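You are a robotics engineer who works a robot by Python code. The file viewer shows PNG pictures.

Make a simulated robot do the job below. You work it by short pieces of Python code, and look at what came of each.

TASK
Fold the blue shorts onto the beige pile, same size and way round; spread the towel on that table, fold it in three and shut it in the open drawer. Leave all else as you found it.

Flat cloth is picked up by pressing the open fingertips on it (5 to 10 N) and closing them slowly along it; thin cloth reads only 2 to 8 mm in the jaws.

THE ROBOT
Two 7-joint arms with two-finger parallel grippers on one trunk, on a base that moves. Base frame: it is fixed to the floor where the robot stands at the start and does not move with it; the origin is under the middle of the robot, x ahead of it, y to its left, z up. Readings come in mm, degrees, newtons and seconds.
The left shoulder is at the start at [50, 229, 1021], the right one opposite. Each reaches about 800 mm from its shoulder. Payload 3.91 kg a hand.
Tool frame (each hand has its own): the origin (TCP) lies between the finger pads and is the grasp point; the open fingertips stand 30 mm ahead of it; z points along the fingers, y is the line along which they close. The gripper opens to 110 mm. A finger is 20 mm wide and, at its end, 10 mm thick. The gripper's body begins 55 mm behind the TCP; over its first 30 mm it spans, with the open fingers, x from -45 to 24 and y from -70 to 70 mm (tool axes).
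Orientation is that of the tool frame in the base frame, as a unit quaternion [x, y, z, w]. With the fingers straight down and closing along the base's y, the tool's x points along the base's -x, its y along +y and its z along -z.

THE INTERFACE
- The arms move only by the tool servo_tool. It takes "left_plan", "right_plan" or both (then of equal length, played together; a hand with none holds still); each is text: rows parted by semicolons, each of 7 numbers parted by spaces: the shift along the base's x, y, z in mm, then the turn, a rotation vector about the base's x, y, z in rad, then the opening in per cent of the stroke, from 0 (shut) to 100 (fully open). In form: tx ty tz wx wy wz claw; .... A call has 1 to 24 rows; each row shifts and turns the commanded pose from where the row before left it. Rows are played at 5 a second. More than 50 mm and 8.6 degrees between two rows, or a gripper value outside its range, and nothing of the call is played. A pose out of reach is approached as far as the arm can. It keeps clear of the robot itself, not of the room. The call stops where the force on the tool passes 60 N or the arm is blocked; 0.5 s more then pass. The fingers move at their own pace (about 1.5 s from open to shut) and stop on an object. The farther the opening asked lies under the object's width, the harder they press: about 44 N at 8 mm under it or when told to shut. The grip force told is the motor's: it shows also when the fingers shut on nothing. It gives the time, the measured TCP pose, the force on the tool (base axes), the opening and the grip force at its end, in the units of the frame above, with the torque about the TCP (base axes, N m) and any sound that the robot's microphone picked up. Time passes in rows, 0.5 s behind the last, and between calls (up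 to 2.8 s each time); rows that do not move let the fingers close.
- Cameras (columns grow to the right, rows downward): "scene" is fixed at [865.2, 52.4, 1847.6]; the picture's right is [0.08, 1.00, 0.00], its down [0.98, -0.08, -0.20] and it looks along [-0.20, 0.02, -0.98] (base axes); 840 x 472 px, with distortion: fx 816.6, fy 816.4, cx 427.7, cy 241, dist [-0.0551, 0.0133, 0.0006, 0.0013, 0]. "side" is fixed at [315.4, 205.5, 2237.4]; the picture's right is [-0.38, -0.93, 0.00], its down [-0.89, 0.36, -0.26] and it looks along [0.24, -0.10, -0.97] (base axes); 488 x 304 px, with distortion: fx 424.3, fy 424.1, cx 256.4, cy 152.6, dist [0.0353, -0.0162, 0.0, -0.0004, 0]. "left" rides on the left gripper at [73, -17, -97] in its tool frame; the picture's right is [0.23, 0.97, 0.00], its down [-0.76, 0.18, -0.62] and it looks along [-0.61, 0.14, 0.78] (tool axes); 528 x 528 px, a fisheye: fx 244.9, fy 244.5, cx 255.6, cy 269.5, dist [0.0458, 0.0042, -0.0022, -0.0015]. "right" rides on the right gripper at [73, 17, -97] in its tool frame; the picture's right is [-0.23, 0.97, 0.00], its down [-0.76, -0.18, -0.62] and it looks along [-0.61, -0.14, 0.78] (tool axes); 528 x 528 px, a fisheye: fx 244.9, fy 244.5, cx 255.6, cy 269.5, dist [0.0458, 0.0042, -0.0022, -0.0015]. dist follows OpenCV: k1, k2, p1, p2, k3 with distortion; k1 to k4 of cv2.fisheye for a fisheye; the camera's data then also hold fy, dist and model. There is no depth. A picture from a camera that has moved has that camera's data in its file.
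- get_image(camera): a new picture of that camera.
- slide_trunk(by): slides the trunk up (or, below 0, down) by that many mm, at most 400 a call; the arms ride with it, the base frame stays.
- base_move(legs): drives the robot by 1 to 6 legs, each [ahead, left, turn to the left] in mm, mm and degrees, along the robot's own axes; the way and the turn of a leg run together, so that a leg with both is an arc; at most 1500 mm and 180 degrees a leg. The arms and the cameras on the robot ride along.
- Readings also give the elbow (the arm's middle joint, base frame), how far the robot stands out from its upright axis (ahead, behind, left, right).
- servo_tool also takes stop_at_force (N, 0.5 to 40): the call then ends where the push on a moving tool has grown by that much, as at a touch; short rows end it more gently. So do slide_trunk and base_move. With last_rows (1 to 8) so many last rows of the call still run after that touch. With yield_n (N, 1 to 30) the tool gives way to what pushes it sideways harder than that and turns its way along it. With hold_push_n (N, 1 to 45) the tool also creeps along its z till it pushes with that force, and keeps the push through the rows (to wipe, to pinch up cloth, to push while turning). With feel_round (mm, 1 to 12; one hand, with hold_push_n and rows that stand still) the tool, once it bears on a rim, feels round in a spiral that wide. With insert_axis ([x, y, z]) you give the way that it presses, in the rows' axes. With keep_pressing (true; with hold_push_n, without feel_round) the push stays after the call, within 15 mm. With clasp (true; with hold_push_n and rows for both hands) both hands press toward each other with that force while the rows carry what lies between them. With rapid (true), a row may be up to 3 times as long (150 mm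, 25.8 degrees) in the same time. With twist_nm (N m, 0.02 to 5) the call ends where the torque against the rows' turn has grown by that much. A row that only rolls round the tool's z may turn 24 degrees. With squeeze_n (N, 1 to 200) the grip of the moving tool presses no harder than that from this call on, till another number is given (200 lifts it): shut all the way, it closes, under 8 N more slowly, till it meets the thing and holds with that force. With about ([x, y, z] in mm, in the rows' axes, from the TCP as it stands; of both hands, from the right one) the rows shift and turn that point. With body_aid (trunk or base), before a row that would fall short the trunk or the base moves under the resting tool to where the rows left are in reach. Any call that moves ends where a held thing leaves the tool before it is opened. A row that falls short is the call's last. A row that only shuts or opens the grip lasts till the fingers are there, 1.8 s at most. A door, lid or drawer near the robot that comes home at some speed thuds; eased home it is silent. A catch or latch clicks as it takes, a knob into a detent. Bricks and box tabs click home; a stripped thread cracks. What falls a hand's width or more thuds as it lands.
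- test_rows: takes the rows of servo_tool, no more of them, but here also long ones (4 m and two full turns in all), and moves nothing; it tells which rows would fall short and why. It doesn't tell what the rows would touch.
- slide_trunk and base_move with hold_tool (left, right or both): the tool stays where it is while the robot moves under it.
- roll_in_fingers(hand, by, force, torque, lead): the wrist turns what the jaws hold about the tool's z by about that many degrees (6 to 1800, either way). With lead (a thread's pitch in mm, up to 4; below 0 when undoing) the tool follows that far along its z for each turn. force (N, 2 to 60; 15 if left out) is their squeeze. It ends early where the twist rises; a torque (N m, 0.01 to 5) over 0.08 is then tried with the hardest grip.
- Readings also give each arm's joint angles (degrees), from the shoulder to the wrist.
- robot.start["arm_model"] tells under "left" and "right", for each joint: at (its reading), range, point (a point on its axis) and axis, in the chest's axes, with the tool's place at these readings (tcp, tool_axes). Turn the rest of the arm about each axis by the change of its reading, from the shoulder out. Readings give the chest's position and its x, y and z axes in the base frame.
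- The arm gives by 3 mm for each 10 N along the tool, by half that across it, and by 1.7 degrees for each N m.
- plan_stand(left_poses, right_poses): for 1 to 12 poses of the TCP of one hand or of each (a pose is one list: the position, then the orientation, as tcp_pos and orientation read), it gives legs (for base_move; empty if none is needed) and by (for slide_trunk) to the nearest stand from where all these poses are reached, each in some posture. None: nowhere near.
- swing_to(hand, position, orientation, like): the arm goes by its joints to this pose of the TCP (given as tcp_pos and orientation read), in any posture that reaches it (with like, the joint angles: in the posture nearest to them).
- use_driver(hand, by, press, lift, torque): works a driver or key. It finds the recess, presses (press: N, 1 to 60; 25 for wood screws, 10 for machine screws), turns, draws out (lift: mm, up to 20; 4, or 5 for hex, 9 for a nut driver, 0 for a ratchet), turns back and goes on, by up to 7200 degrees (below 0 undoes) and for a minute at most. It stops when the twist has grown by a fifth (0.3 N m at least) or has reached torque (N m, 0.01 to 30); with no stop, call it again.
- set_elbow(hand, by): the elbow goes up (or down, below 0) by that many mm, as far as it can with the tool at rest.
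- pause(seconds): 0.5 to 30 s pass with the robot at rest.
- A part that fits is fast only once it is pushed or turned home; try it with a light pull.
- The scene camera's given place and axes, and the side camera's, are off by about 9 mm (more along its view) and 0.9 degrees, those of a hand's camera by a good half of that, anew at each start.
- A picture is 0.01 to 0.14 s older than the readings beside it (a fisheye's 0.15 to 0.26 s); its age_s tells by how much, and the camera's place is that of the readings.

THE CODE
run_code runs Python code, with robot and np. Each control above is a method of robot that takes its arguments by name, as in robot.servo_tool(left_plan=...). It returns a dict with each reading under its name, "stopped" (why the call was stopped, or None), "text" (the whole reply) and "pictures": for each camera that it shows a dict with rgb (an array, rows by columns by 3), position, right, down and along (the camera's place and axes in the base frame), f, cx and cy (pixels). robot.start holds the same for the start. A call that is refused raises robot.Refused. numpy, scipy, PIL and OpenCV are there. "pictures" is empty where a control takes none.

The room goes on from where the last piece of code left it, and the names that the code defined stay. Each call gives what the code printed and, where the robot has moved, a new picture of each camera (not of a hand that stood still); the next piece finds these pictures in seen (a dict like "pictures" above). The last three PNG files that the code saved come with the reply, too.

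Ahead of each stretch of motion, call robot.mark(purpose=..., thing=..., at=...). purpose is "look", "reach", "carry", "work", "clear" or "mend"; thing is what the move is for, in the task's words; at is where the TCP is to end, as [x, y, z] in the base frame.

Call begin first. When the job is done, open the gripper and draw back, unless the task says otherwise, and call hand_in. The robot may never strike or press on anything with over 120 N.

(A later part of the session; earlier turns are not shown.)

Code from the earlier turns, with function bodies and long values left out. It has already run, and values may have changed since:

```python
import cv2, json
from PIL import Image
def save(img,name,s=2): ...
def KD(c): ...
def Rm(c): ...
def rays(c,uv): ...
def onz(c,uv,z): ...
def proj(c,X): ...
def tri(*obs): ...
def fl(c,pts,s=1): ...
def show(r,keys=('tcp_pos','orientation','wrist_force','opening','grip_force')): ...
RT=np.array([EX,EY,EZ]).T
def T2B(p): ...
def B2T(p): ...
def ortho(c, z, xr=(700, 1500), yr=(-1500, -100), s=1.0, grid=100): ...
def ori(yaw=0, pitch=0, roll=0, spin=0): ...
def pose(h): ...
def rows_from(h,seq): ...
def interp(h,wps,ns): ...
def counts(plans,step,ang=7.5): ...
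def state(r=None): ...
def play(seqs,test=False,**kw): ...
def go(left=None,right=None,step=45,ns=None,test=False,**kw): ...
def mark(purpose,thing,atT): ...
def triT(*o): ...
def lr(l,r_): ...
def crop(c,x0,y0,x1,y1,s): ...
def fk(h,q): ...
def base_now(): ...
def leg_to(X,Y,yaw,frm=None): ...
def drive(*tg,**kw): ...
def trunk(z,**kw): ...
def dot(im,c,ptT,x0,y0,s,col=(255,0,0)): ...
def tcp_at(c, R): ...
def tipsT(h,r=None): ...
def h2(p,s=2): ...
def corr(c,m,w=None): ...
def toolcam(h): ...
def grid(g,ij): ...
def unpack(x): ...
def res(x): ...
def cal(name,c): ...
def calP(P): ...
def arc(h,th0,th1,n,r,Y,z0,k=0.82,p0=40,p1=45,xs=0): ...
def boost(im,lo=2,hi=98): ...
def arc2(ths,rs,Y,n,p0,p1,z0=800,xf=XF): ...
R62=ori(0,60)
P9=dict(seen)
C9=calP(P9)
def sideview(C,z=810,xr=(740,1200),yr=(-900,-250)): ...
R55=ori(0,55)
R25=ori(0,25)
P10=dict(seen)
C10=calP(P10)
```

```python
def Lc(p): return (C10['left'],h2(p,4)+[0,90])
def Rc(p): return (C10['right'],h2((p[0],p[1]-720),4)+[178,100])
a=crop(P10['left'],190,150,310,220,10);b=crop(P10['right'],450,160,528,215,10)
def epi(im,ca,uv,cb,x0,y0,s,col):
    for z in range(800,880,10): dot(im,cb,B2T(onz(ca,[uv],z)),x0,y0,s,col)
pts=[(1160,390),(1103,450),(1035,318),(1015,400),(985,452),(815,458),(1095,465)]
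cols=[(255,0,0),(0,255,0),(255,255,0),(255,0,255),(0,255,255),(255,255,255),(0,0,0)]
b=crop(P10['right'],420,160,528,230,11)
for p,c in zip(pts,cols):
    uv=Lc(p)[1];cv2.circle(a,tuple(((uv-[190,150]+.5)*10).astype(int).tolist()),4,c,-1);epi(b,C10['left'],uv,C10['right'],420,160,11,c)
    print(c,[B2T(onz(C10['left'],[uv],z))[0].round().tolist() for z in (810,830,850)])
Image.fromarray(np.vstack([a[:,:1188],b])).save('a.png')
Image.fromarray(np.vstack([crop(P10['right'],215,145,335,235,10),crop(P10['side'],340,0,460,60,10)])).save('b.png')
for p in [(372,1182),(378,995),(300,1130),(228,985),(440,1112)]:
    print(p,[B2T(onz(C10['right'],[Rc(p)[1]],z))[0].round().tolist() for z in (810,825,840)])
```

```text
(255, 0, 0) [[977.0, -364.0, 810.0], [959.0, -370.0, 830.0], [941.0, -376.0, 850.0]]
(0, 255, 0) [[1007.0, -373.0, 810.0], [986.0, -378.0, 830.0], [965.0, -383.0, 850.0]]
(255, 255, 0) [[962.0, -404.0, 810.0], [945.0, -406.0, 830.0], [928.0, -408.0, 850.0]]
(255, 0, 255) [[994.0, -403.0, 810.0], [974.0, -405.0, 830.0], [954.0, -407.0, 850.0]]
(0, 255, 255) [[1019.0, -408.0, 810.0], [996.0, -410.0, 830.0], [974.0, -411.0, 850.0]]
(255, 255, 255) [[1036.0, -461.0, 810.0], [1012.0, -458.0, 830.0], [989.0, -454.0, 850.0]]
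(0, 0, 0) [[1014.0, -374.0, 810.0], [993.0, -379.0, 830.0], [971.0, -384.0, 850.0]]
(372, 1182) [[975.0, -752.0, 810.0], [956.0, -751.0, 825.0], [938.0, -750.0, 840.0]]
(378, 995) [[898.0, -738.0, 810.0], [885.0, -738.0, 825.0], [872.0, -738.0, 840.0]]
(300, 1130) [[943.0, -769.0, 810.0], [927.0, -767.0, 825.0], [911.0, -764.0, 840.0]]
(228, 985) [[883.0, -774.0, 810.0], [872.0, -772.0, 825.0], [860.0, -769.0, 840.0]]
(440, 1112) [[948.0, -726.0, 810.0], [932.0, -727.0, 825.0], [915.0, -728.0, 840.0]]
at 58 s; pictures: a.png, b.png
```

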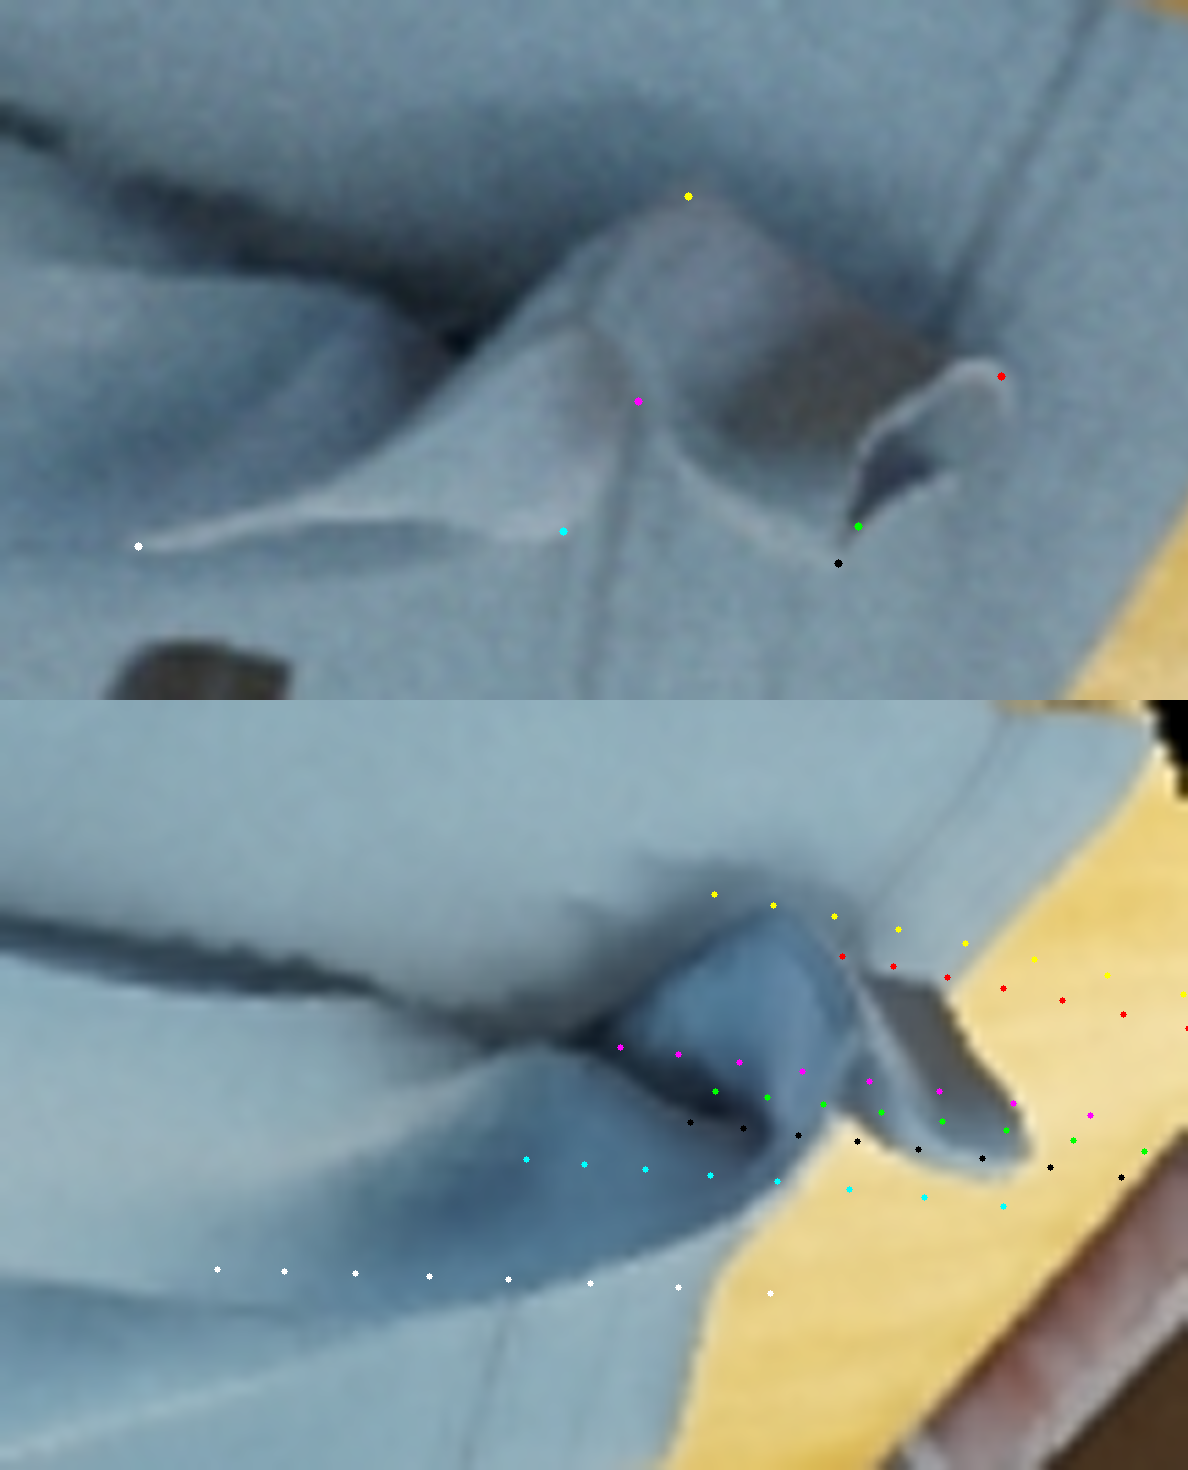

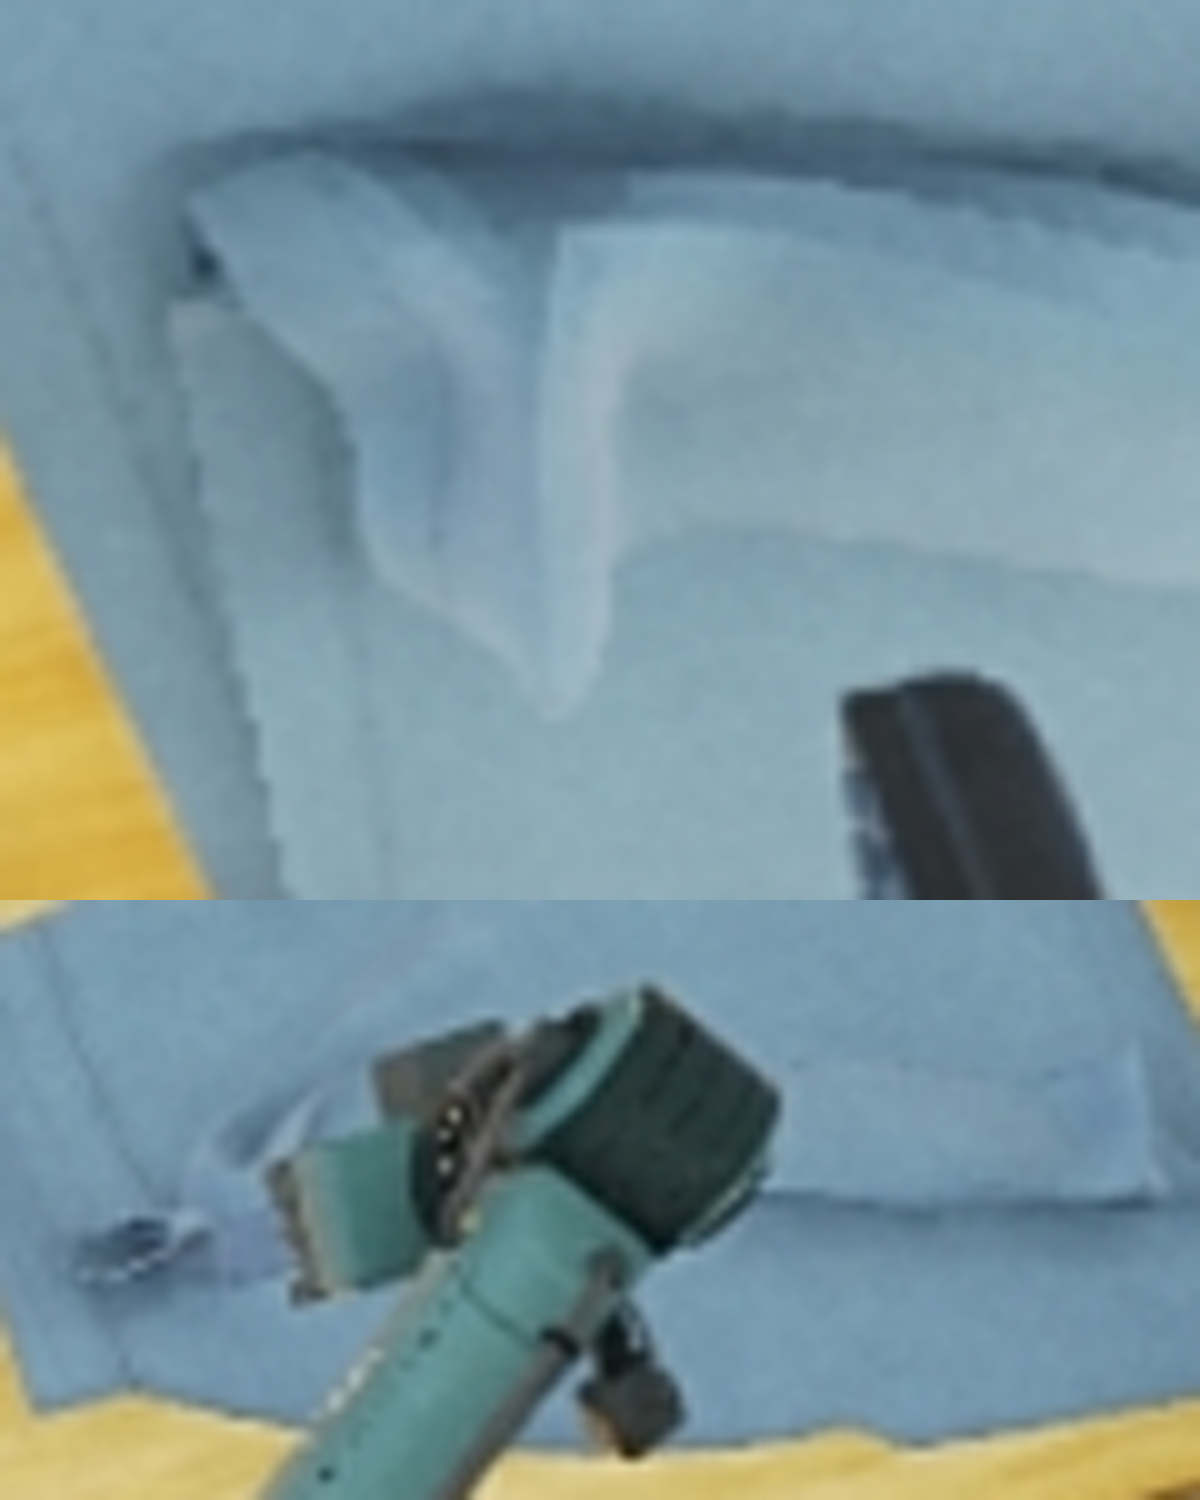

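```python
def tip(c,R): return np.array(c,float)-(RT.T@R.as_matrix())@np.array([0,0,30.])
RLg=ori(-90);RRg=ori(0,-12)
mark('mend','blue shorts',tip((934,-753,858),RRg))
a=dict(left=[(tip((968,-383,875),RLg),RLg,36)],right=[(tip((936,-753,858),RRg),RRg,36)])
t=go(**a,test=True)
if 'every row' in t['text']: r=go(**a)
```

```text
every row is in reach
stopped: None t 61.4 base [ 377.7 -628.3] -3.9 chest z 1053.6
 left: T[ 968.9 -383.7  904.8] z-axis[  -1.   -1. -100.] y-axis[100.   0.  -1.] F[-0.   0.3  0.2] open 38.5 grip 0.0 q[  86.   31.  -72.   62.   80. -102.  -61.] elbow[ 703. -257. 1039.]
 right: T[ 941.4 -753.6  888.1] z-axis[-20.  -0. -98.] y-axis[  0. 100.  -0.] F[-0.   0.4 -0.4] open 41.3 grip 0.2 q[  97.   15. -101.   53.  -72.   96. -143.] elbow[ 729. -919. 1087.]
  ["left joints allow a turn about the tool's z of: [110.0, -230.0]", "right joints allow a turn about the tool's z of: [320.0, -30.0]"]
at 61 s; pictures: scene, right, left, side
```

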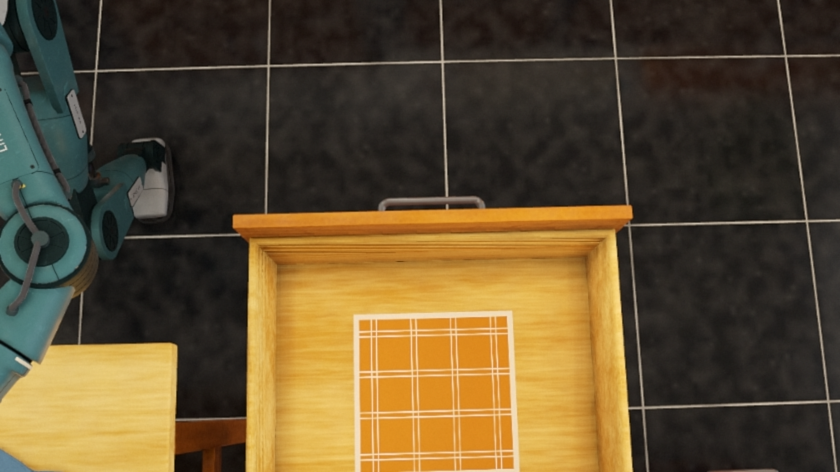

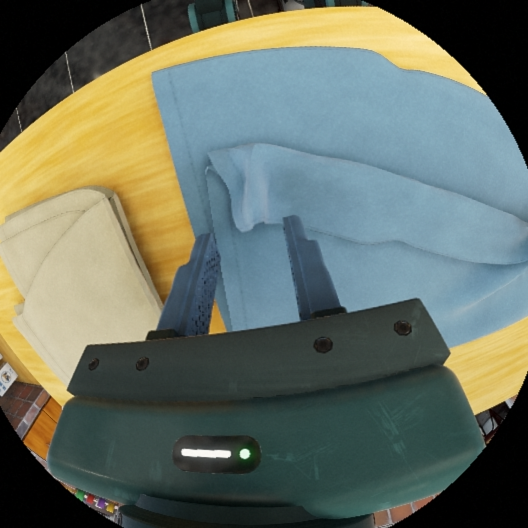

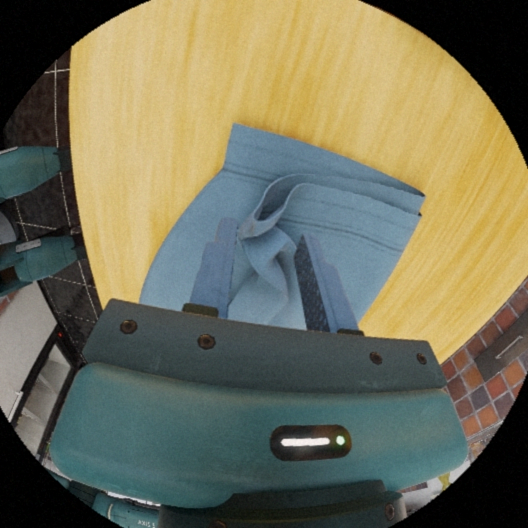

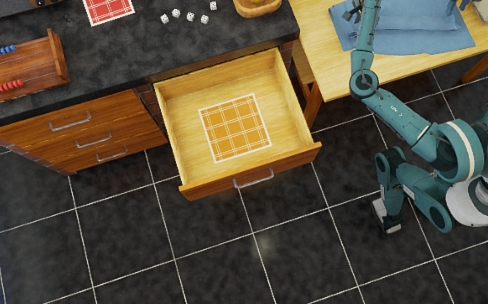

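```python
P11=dict(seen);C11=calP(P11)
Image.fromarray(np.vstack([crop(P11['left'],200,110,440,300,5)[:,:1200],crop(P11['right'],180,130,330,250,8)])).save('a.png')
print('waist tip',triT(Lc((1095,465)),(C11['left'],(238,234))))
print('pleat tip',triT(Rc((372,1182)),(C11['right'],(246,231))))
print('hem corner',triT(Rc((300,1130)),(C11['right'],(232,208))))
print('bottom waist corner',triT(Lc((1337,288)),(C11['left'],(234,124))))
print('bottom hem corner',triT((C10['right'],(176.5,101.5)),(C11['right'],(152,72))))
print('fold waist end',triT(Lc((1120,648)),(C11['left'],(425,195))),triT(Lc((1073,650)),(C11['left'],(421,215))))
```

```text
waist tip (array([ 951.5, -387.8,  867.8]), [0.0, 0.0])
pleat tip (array([ 933.4, -753. ,  844.7]), [3.5, 3.5])
hem corner (array([ 919.7, -764.8,  831.7]), [0.9, 0.9])
bottom waist corner (array([ 932. , -329.2,  802.3]), [0.1, 0.1])
bottom hem corner (array([ 801. , -802.8,  804.6]), [0.0, 0.0])
fold waist end (array([1111.6, -336.2,  812.8]), [1.2, 1.2]) (array([1116.6, -354.7,  815.1]), [0.5, 0.5])
at 61 s; pictures: a.png
```

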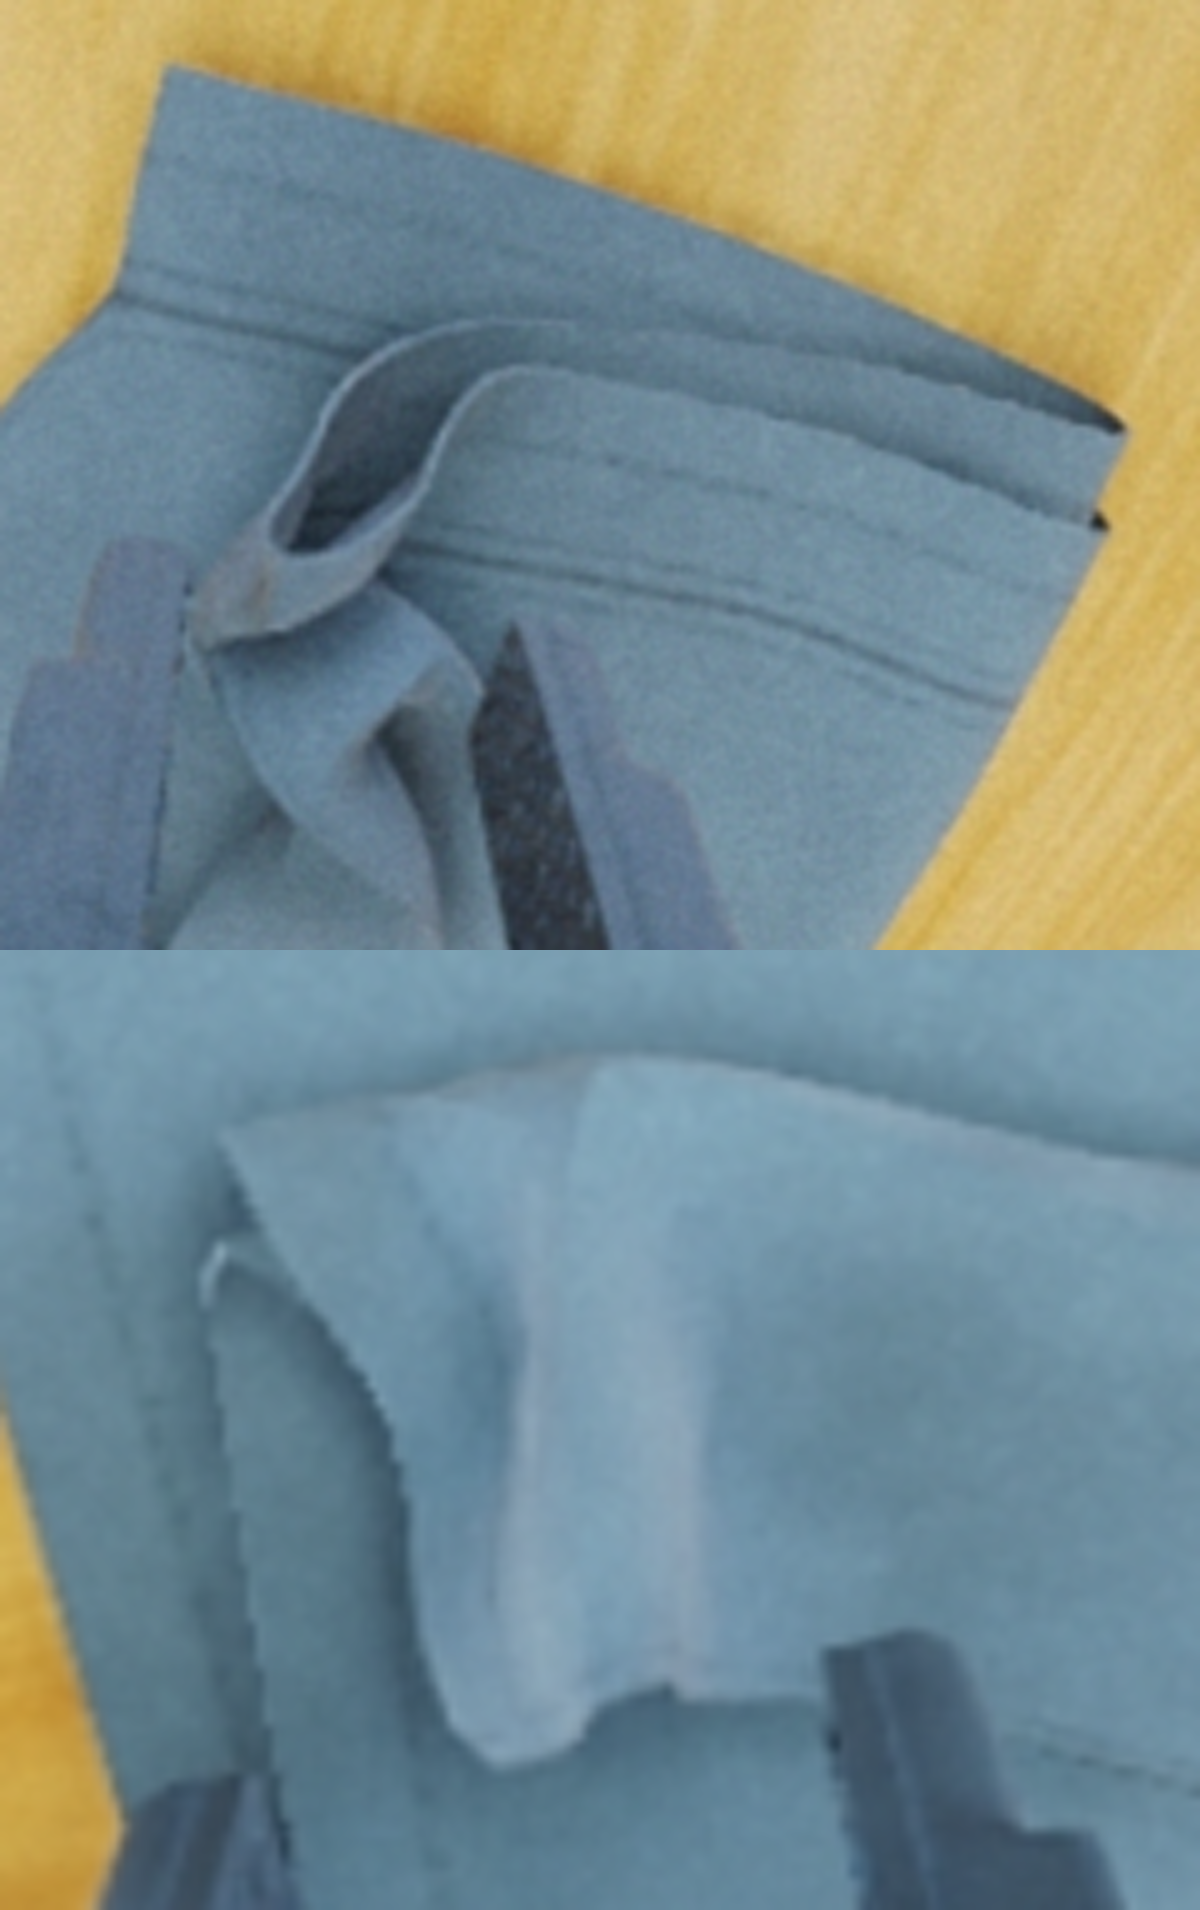

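```python
print(triT(Lc((1103,450)),(C11['left'],(257,220))))
for z in (820,830,840): print(z,B2T(onz(C11['right'],[(242,229),(251,228),(264,222),(208,151)],z)).round().tolist())
RLg=ori(-90);RRg=ori(0,-12)
r=go(left=[(tip((966,-381,831),RLg),RLg,40),(None,None,0),(None,None,0)],right=[(tip((937,-754,819),RRg),RRg,37),(None,None,0),(None,None,0)],ns=[4,6,3])
```

```text
(array([ 963. , -383.4,  851.7]), [0.1, 0.1])
820 [[939.0, -763.0, 820.0], [940.0, -756.0, 820.0], [937.0, -746.0, 820.0], [878.0, -772.0, 820.0]]
830 [[936.0, -761.0, 830.0], [937.0, -755.0, 830.0], [935.0, -745.0, 830.0], [879.0, -770.0, 830.0]]
840 [[933.0, -759.0, 840.0], [934.0, -753.0, 840.0], [932.0, -744.0, 840.0], [879.0, -768.0, 840.0]]
stopped: None t 74.7 base [ 377.7 -628.3] -3.9 chest z 1054.3
 left: T[ 965.5 -381.2  862.2] z-axis[   0.    0. -100.] y-axis[100.   0.   0.] F[0.3 0.1 0.4] open 8.6 grip 6.6 q[ 81.  33. -73.  64.  78. -97. -60.] elbow[ 697. -249. 1017.]
 right: T[ 942.7 -753.4  848.4] z-axis[-21.   0. -98.] y-axis[  0. 100.   0.] F[ 0.1  0.4 -0.3] open 3.1 grip 41.0 q[  94.   14. -104.   52.  -72.   92. -144.] elbow[ 731. -915. 1070.]
  ["left joints allow a turn about the tool's z of: [110.0, -240.0]", "right joints allow a turn about the tool's z of: [320.0, -30.0]"]
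at 75 s; pictures: scene, right, left, side
```

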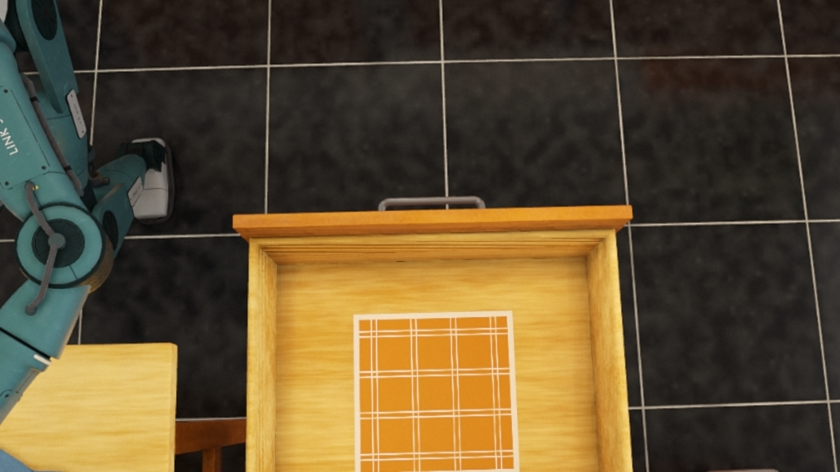

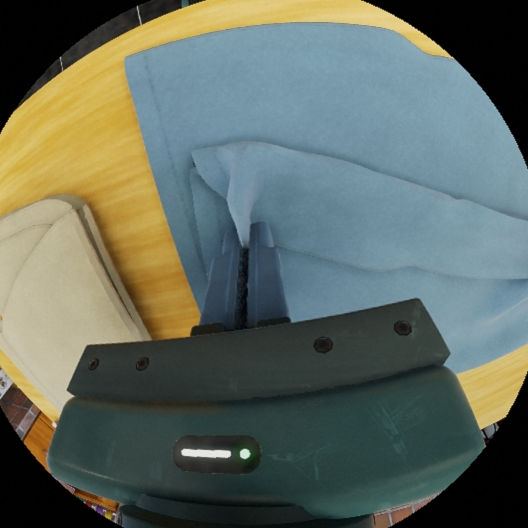

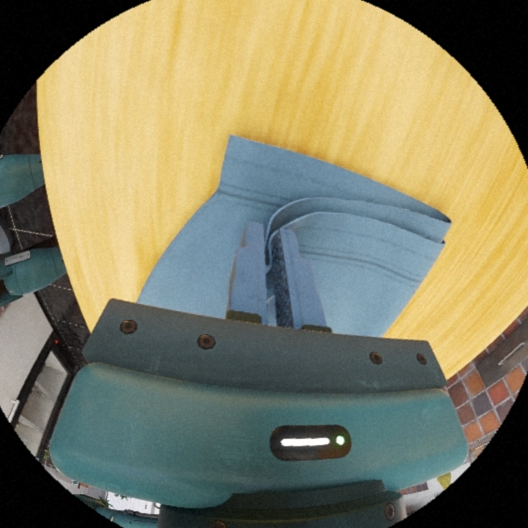

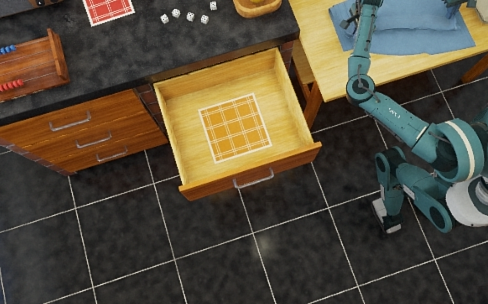

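```python
RLf=ori(-132,0,40);RRf=ori(0,55)
mark('mend','blue shorts',tip((822,-768,826),RRf))
RL1=ori(-108,0,17);RR1=ori(0,18)
a=dict(left=[(None,None,0),(tip((962,-368,838),RL1),RL1,0),(tip((946,-350,816),RLf),RLf,0)],right=[(None,None,0),(tip((890,-760,862),RR1),RR1,0),(tip((824,-768,830),RRf),RRf,0)],ns=[1,7,9])
t=go(**a,test=True)
if 'every row' in t['text']: r=go(**a)
```

```text
every row is in reach
stopped: None t 78.6 base [ 377.7 -628.3] -3.9 chest z 1054.5
 left: T[ 932.6 -337.6  837.6] z-axis[ 48. -43. -77.] y-axis[ 57. -51.  64.] F[-0.1 -1.7  0.2] open 8.8 grip 8.0 q[  61.   63.  -64.   94.   89.  -52. -108.] elbow[ 568. -132.  986.]
 right: T[ 799.6 -768.2  847. ] z-axis[ 82.  -0. -57.] y-axis[  0. 100.   0.] F[1.2 2.6 0.8] open 3.4 grip 40.4 q[  97.   40. -122.  138. -162.   86.  -66.] elbow[  675. -1044.  1073.]
  ["left joints allow a turn about the tool's z of: [60.0, -280.0]", "right joints allow a turn about the tool's z of: [250.0, -130.0]"]
at 79 s; pictures: scene, right, left, side
```

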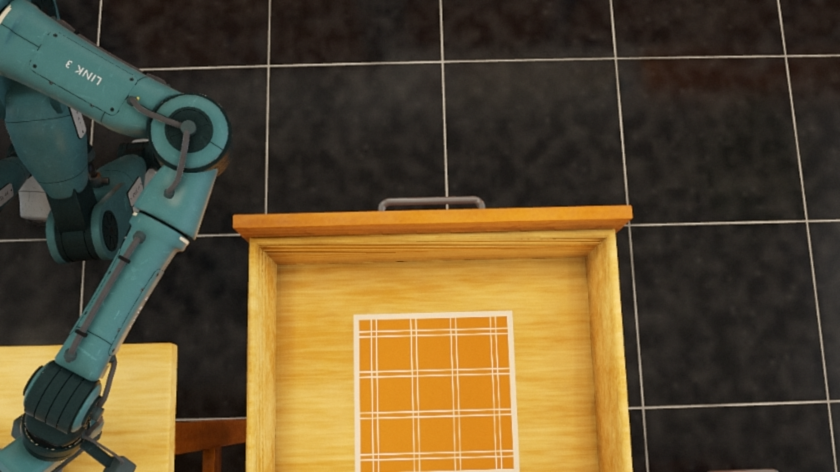

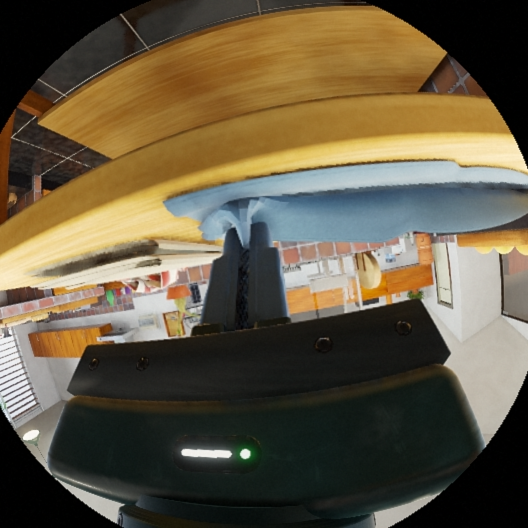

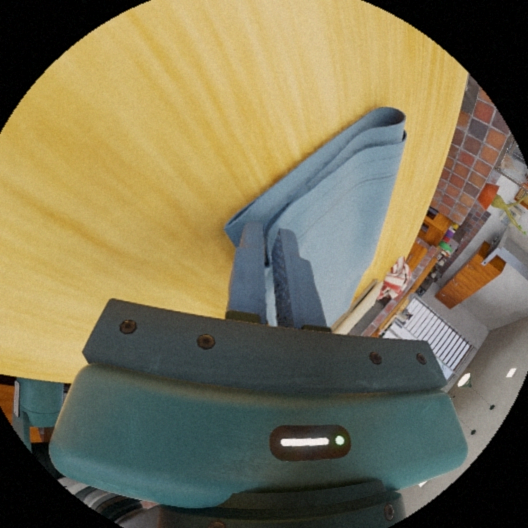

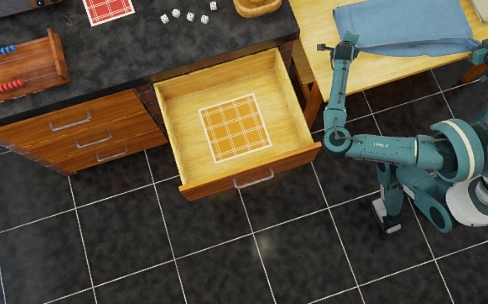

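```python
P12=dict(seen);C12=calP(P12);sideview(C12)
Image.fromarray(np.vstack([crop(P12['right'],150,140,528,270,3)[:,:1120],crop(P12['left'],160,90,440,330,4)])).save('a.png')
```

```text
at 79 s; pictures: o.png, a.png
```

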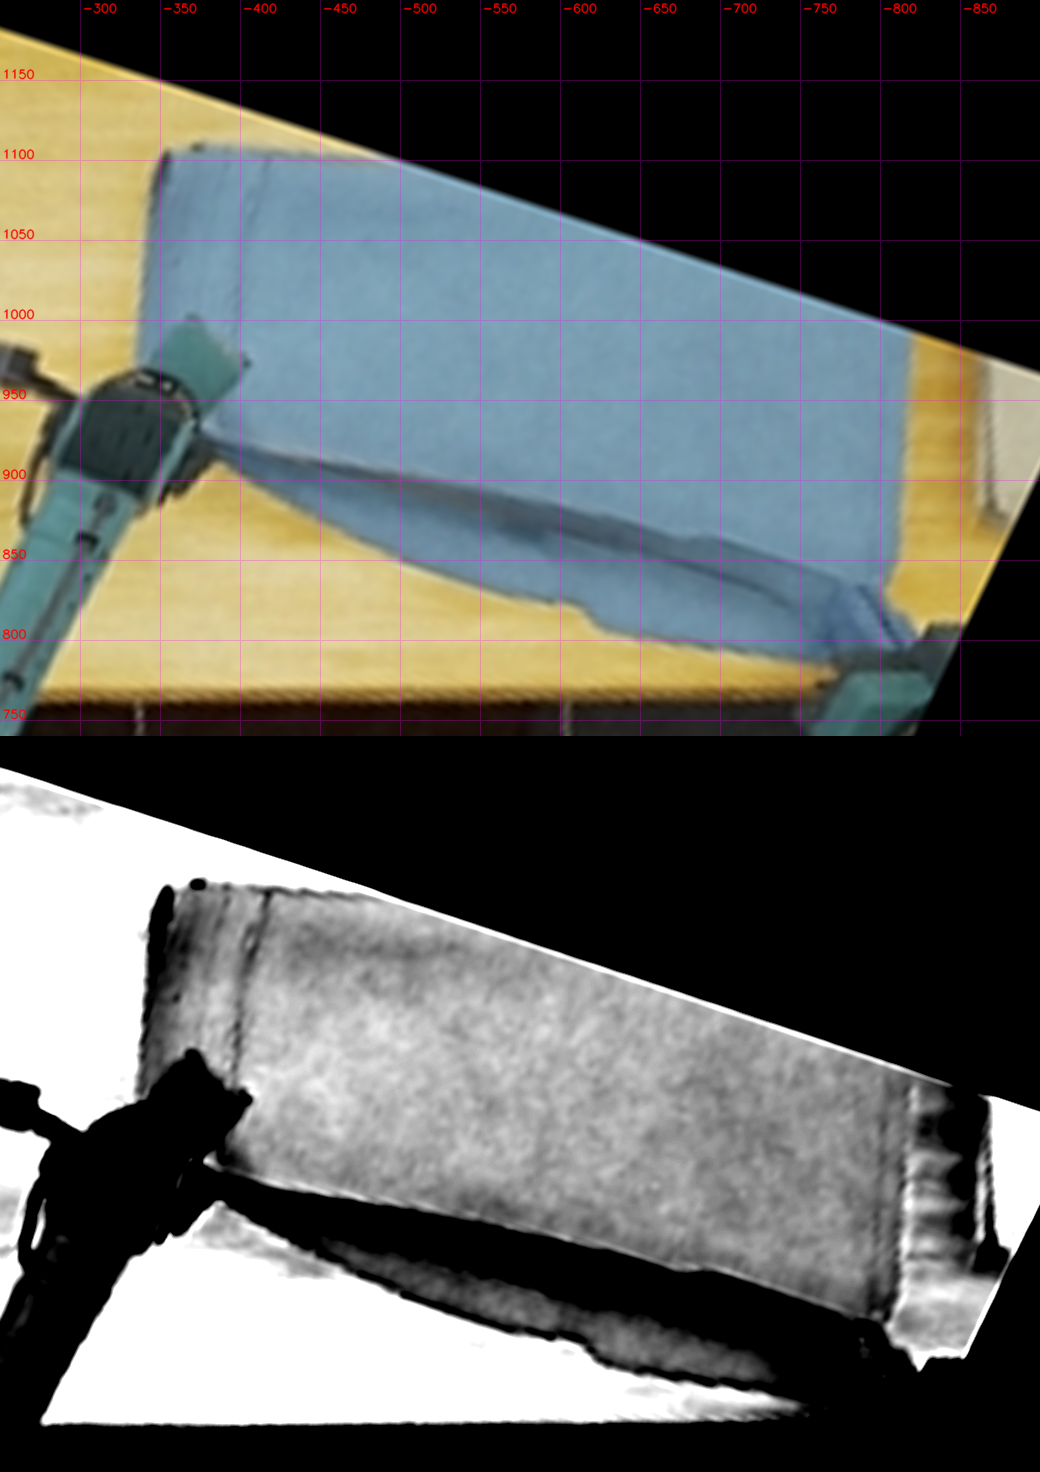

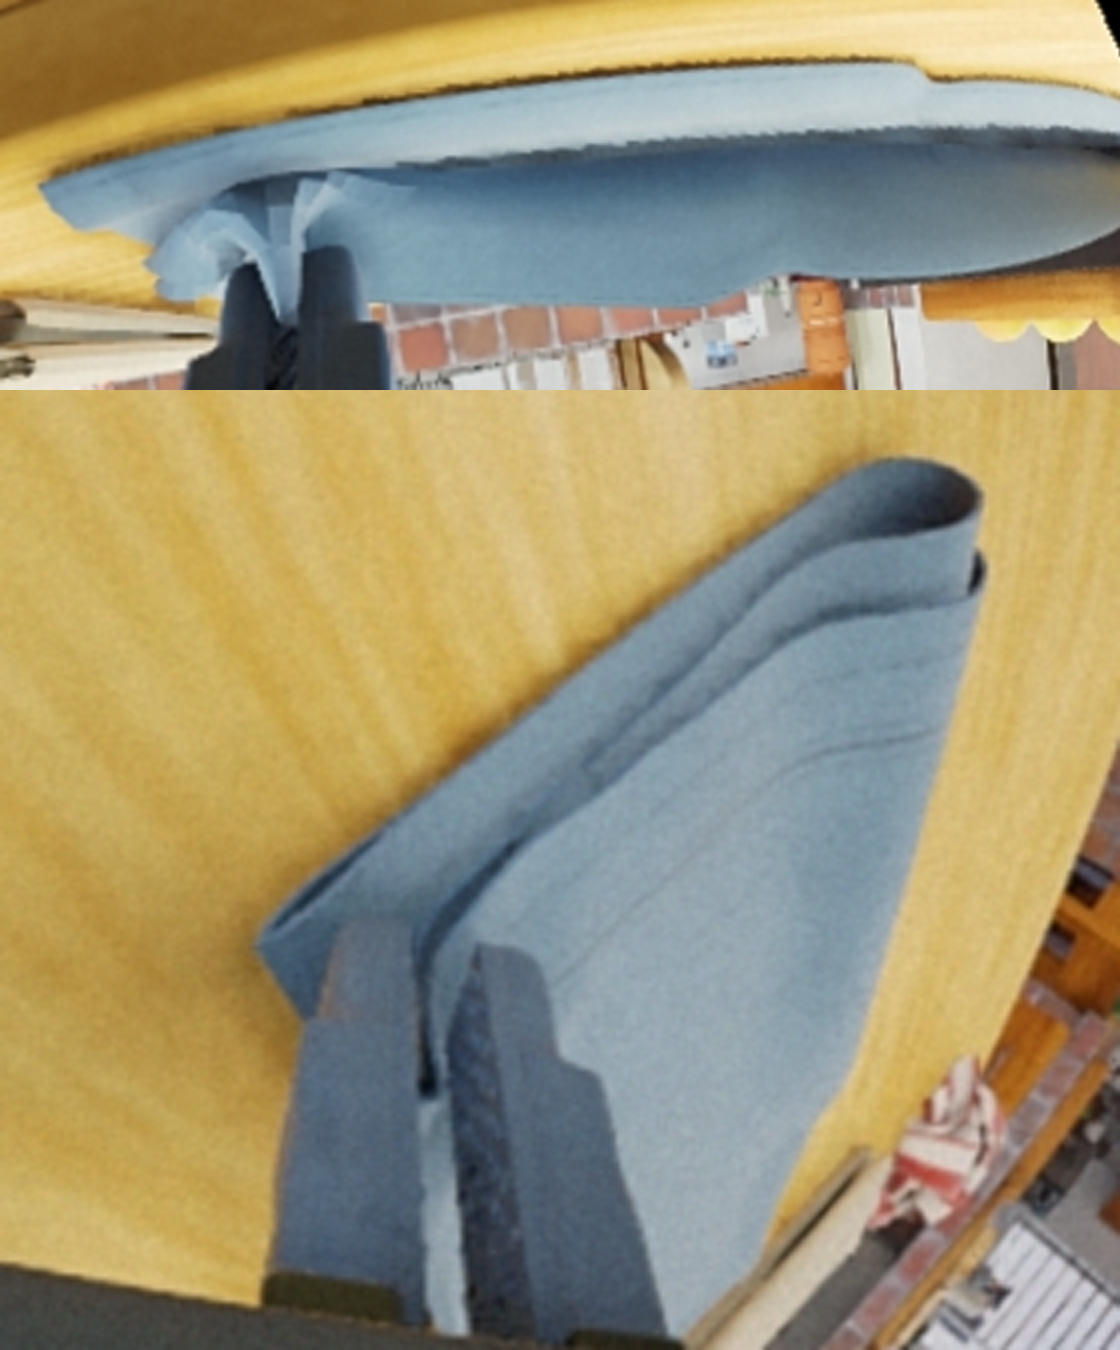

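```python
mark('clear','blue shorts',(800,-790,930))
RLu=ori(-100,0,15);RRu=ori(0,25)
r=go(left=[(tip((946,-351,818),RLf),RLf,20),(tip((946,-351,818),RLf),RLf,20),(tip((920,-326,824),RLf),RLf,20),(tip((925,-315,885),RLu),RLu,45)],
     right=[(tip((820,-768,824),RRf),RRf,22),(tip((815,-772,822),RRf),RRf,35),(tip((785,-775,822),RRf),RRf,35),(tip((815,-785,900),RRu),RRu,45)],ns=[3,2,4,5])
```

```text
stopped: None t 81.1 base [ 377.7 -628.3] -3.9 chest z 1054.7
 left: T[ 905.4 -311.6  847.7] z-axis[ 48. -43. -77.] y-axis[ 57. -51.  64.] F[ 0.3 -0.1  0. ] open 21.6 grip 0.2 q[  59.   70.  -63.   99.   93.  -51. -110.] elbow[ 538. -114. 1000.]
 right: T[ 765.2 -774.2  838.6] z-axis[ 82.   1. -57.] y-axis[ -1. 100.   0.] F[-0.   0.3 -0.2] open 38.2 grip 0.1 q[ 101.   36. -131.  144. -164.   89.  -57.] elbow[  682. -1029.  1092.]
  ['right hand out of reach, approached as far as the arm can: row 9 (row 9: joint 4, 5 at its end (1 is at the shoulder); short by 5.0 mm and 0.0 degrees)', "left joints allow a turn about the tool's z of: [60.0, -280.0]", "right joints allow a turn about the tool's z of: [230.0, -130.0]"]
at 81 s; pictures: scene, right, left, side
```

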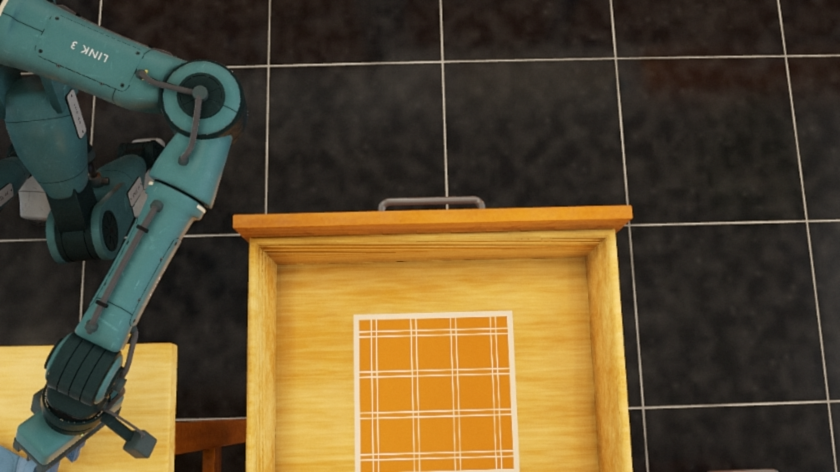

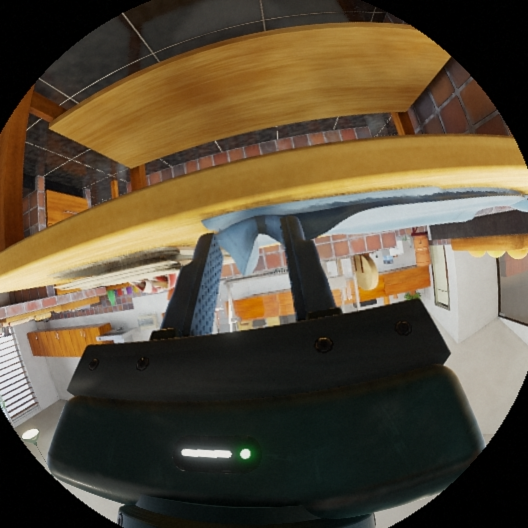

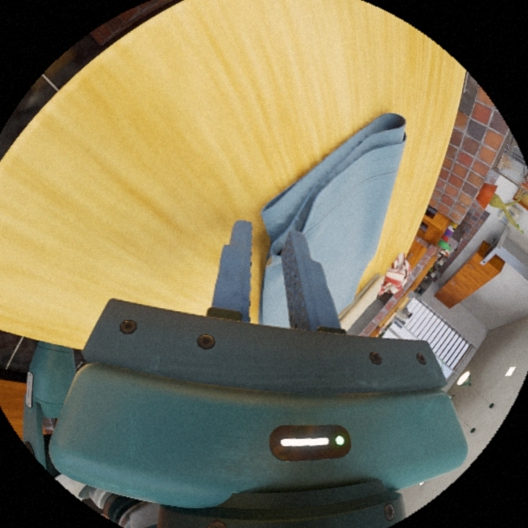

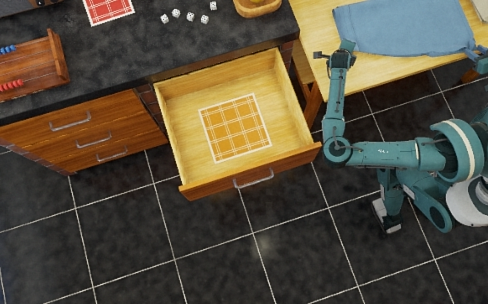

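```python
RLu=ori(-90,10,0);RRu=ori(0,22)
r=go(left=[(tip((915,-315,860),ori(-120,0,30)),ori(-120,0,30),30),(tip((960,-310,910),RLu),RLu,55)],right=[(tip((792,-778,865),ori(0,45)),ori(0,45),45),(tip((850,-790,950),RRu),RRu,55)])
```

```text
stopped: None t 82.0 base [ 377.7 -628.3] -3.9 chest z 1054.7
 left: T[ 904.3 -309.9  859.6] z-axis[ 48. -36. -80.] y-axis[ 63. -49.  60.] F[ 0.3  0.  -0.1] open 43.7 grip 0.0 q[  62.   70.  -63.  101.   87.  -56. -101.] elbow[ 541. -114. 1005.]
 right: T[ 767.8 -773.6  846.6] z-axis[ 80.  -0. -60.] y-axis[ -0. 100.  -1.] F[-0.7  0.3  0.3] open 49.1 grip 0.1 q[ 103.   37. -129.  144. -160.   88.  -59.] elbow[  680. -1031.  1100.]
  ['right hand out of reach, approached as far as the arm can: row 1 (row 1: joint 4 at its end (1 is at the shoulder); short by 9.0 mm and 2.0 degrees)', "left joints allow a turn about the tool's z of: [70.0, -270.0]", "right joints allow a turn about the tool's z of: [240.0, -130.0]"]
at 82 s; pictures: scene, right, left, side
```

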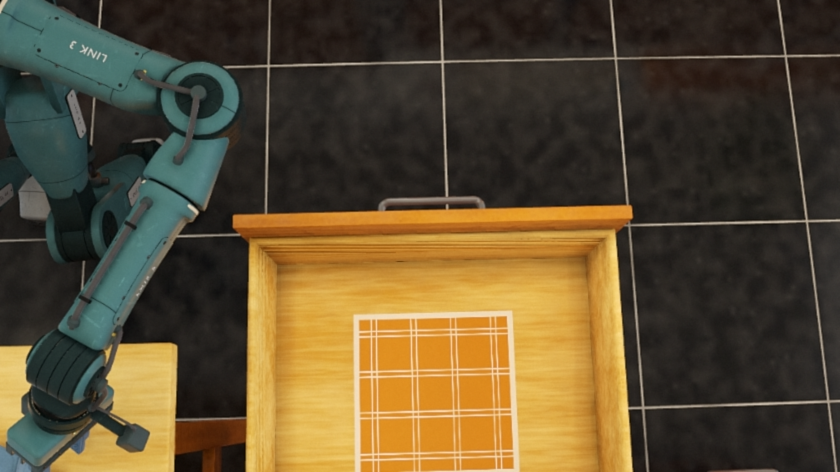

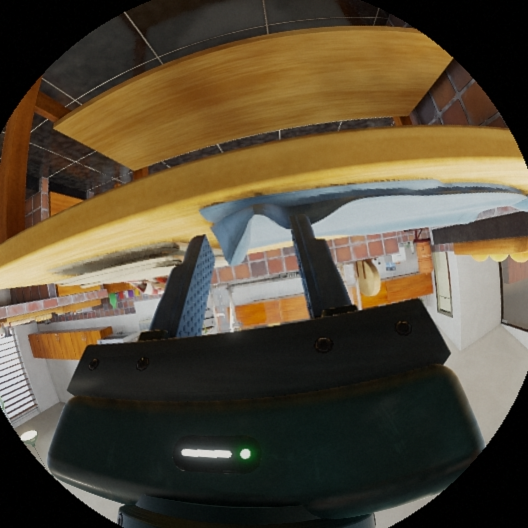

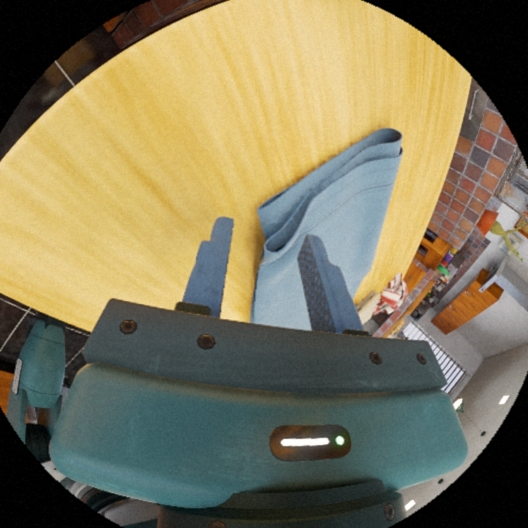

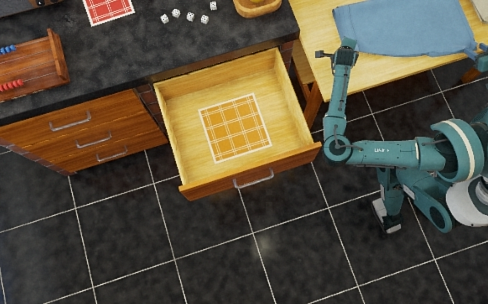

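```python
P13=dict(seen);C13=calP(P13)
Image.fromarray(np.vstack([ortho(C13['left'],808,xr=(760,1200),yr=(-900,-250),s=1.6,grid=50),ortho(C13['right'],808,xr=(760,1200),yr=(-900,-250),s=1.6,grid=50)])).save('o.png')
Image.fromarray(np.vstack([crop(P13['left'],170,130,420,300,5),crop(P13['right'],150,50,400,200,5)])).save('a.png')
```

```text
at 82 s; pictures: o.png, a.png
```

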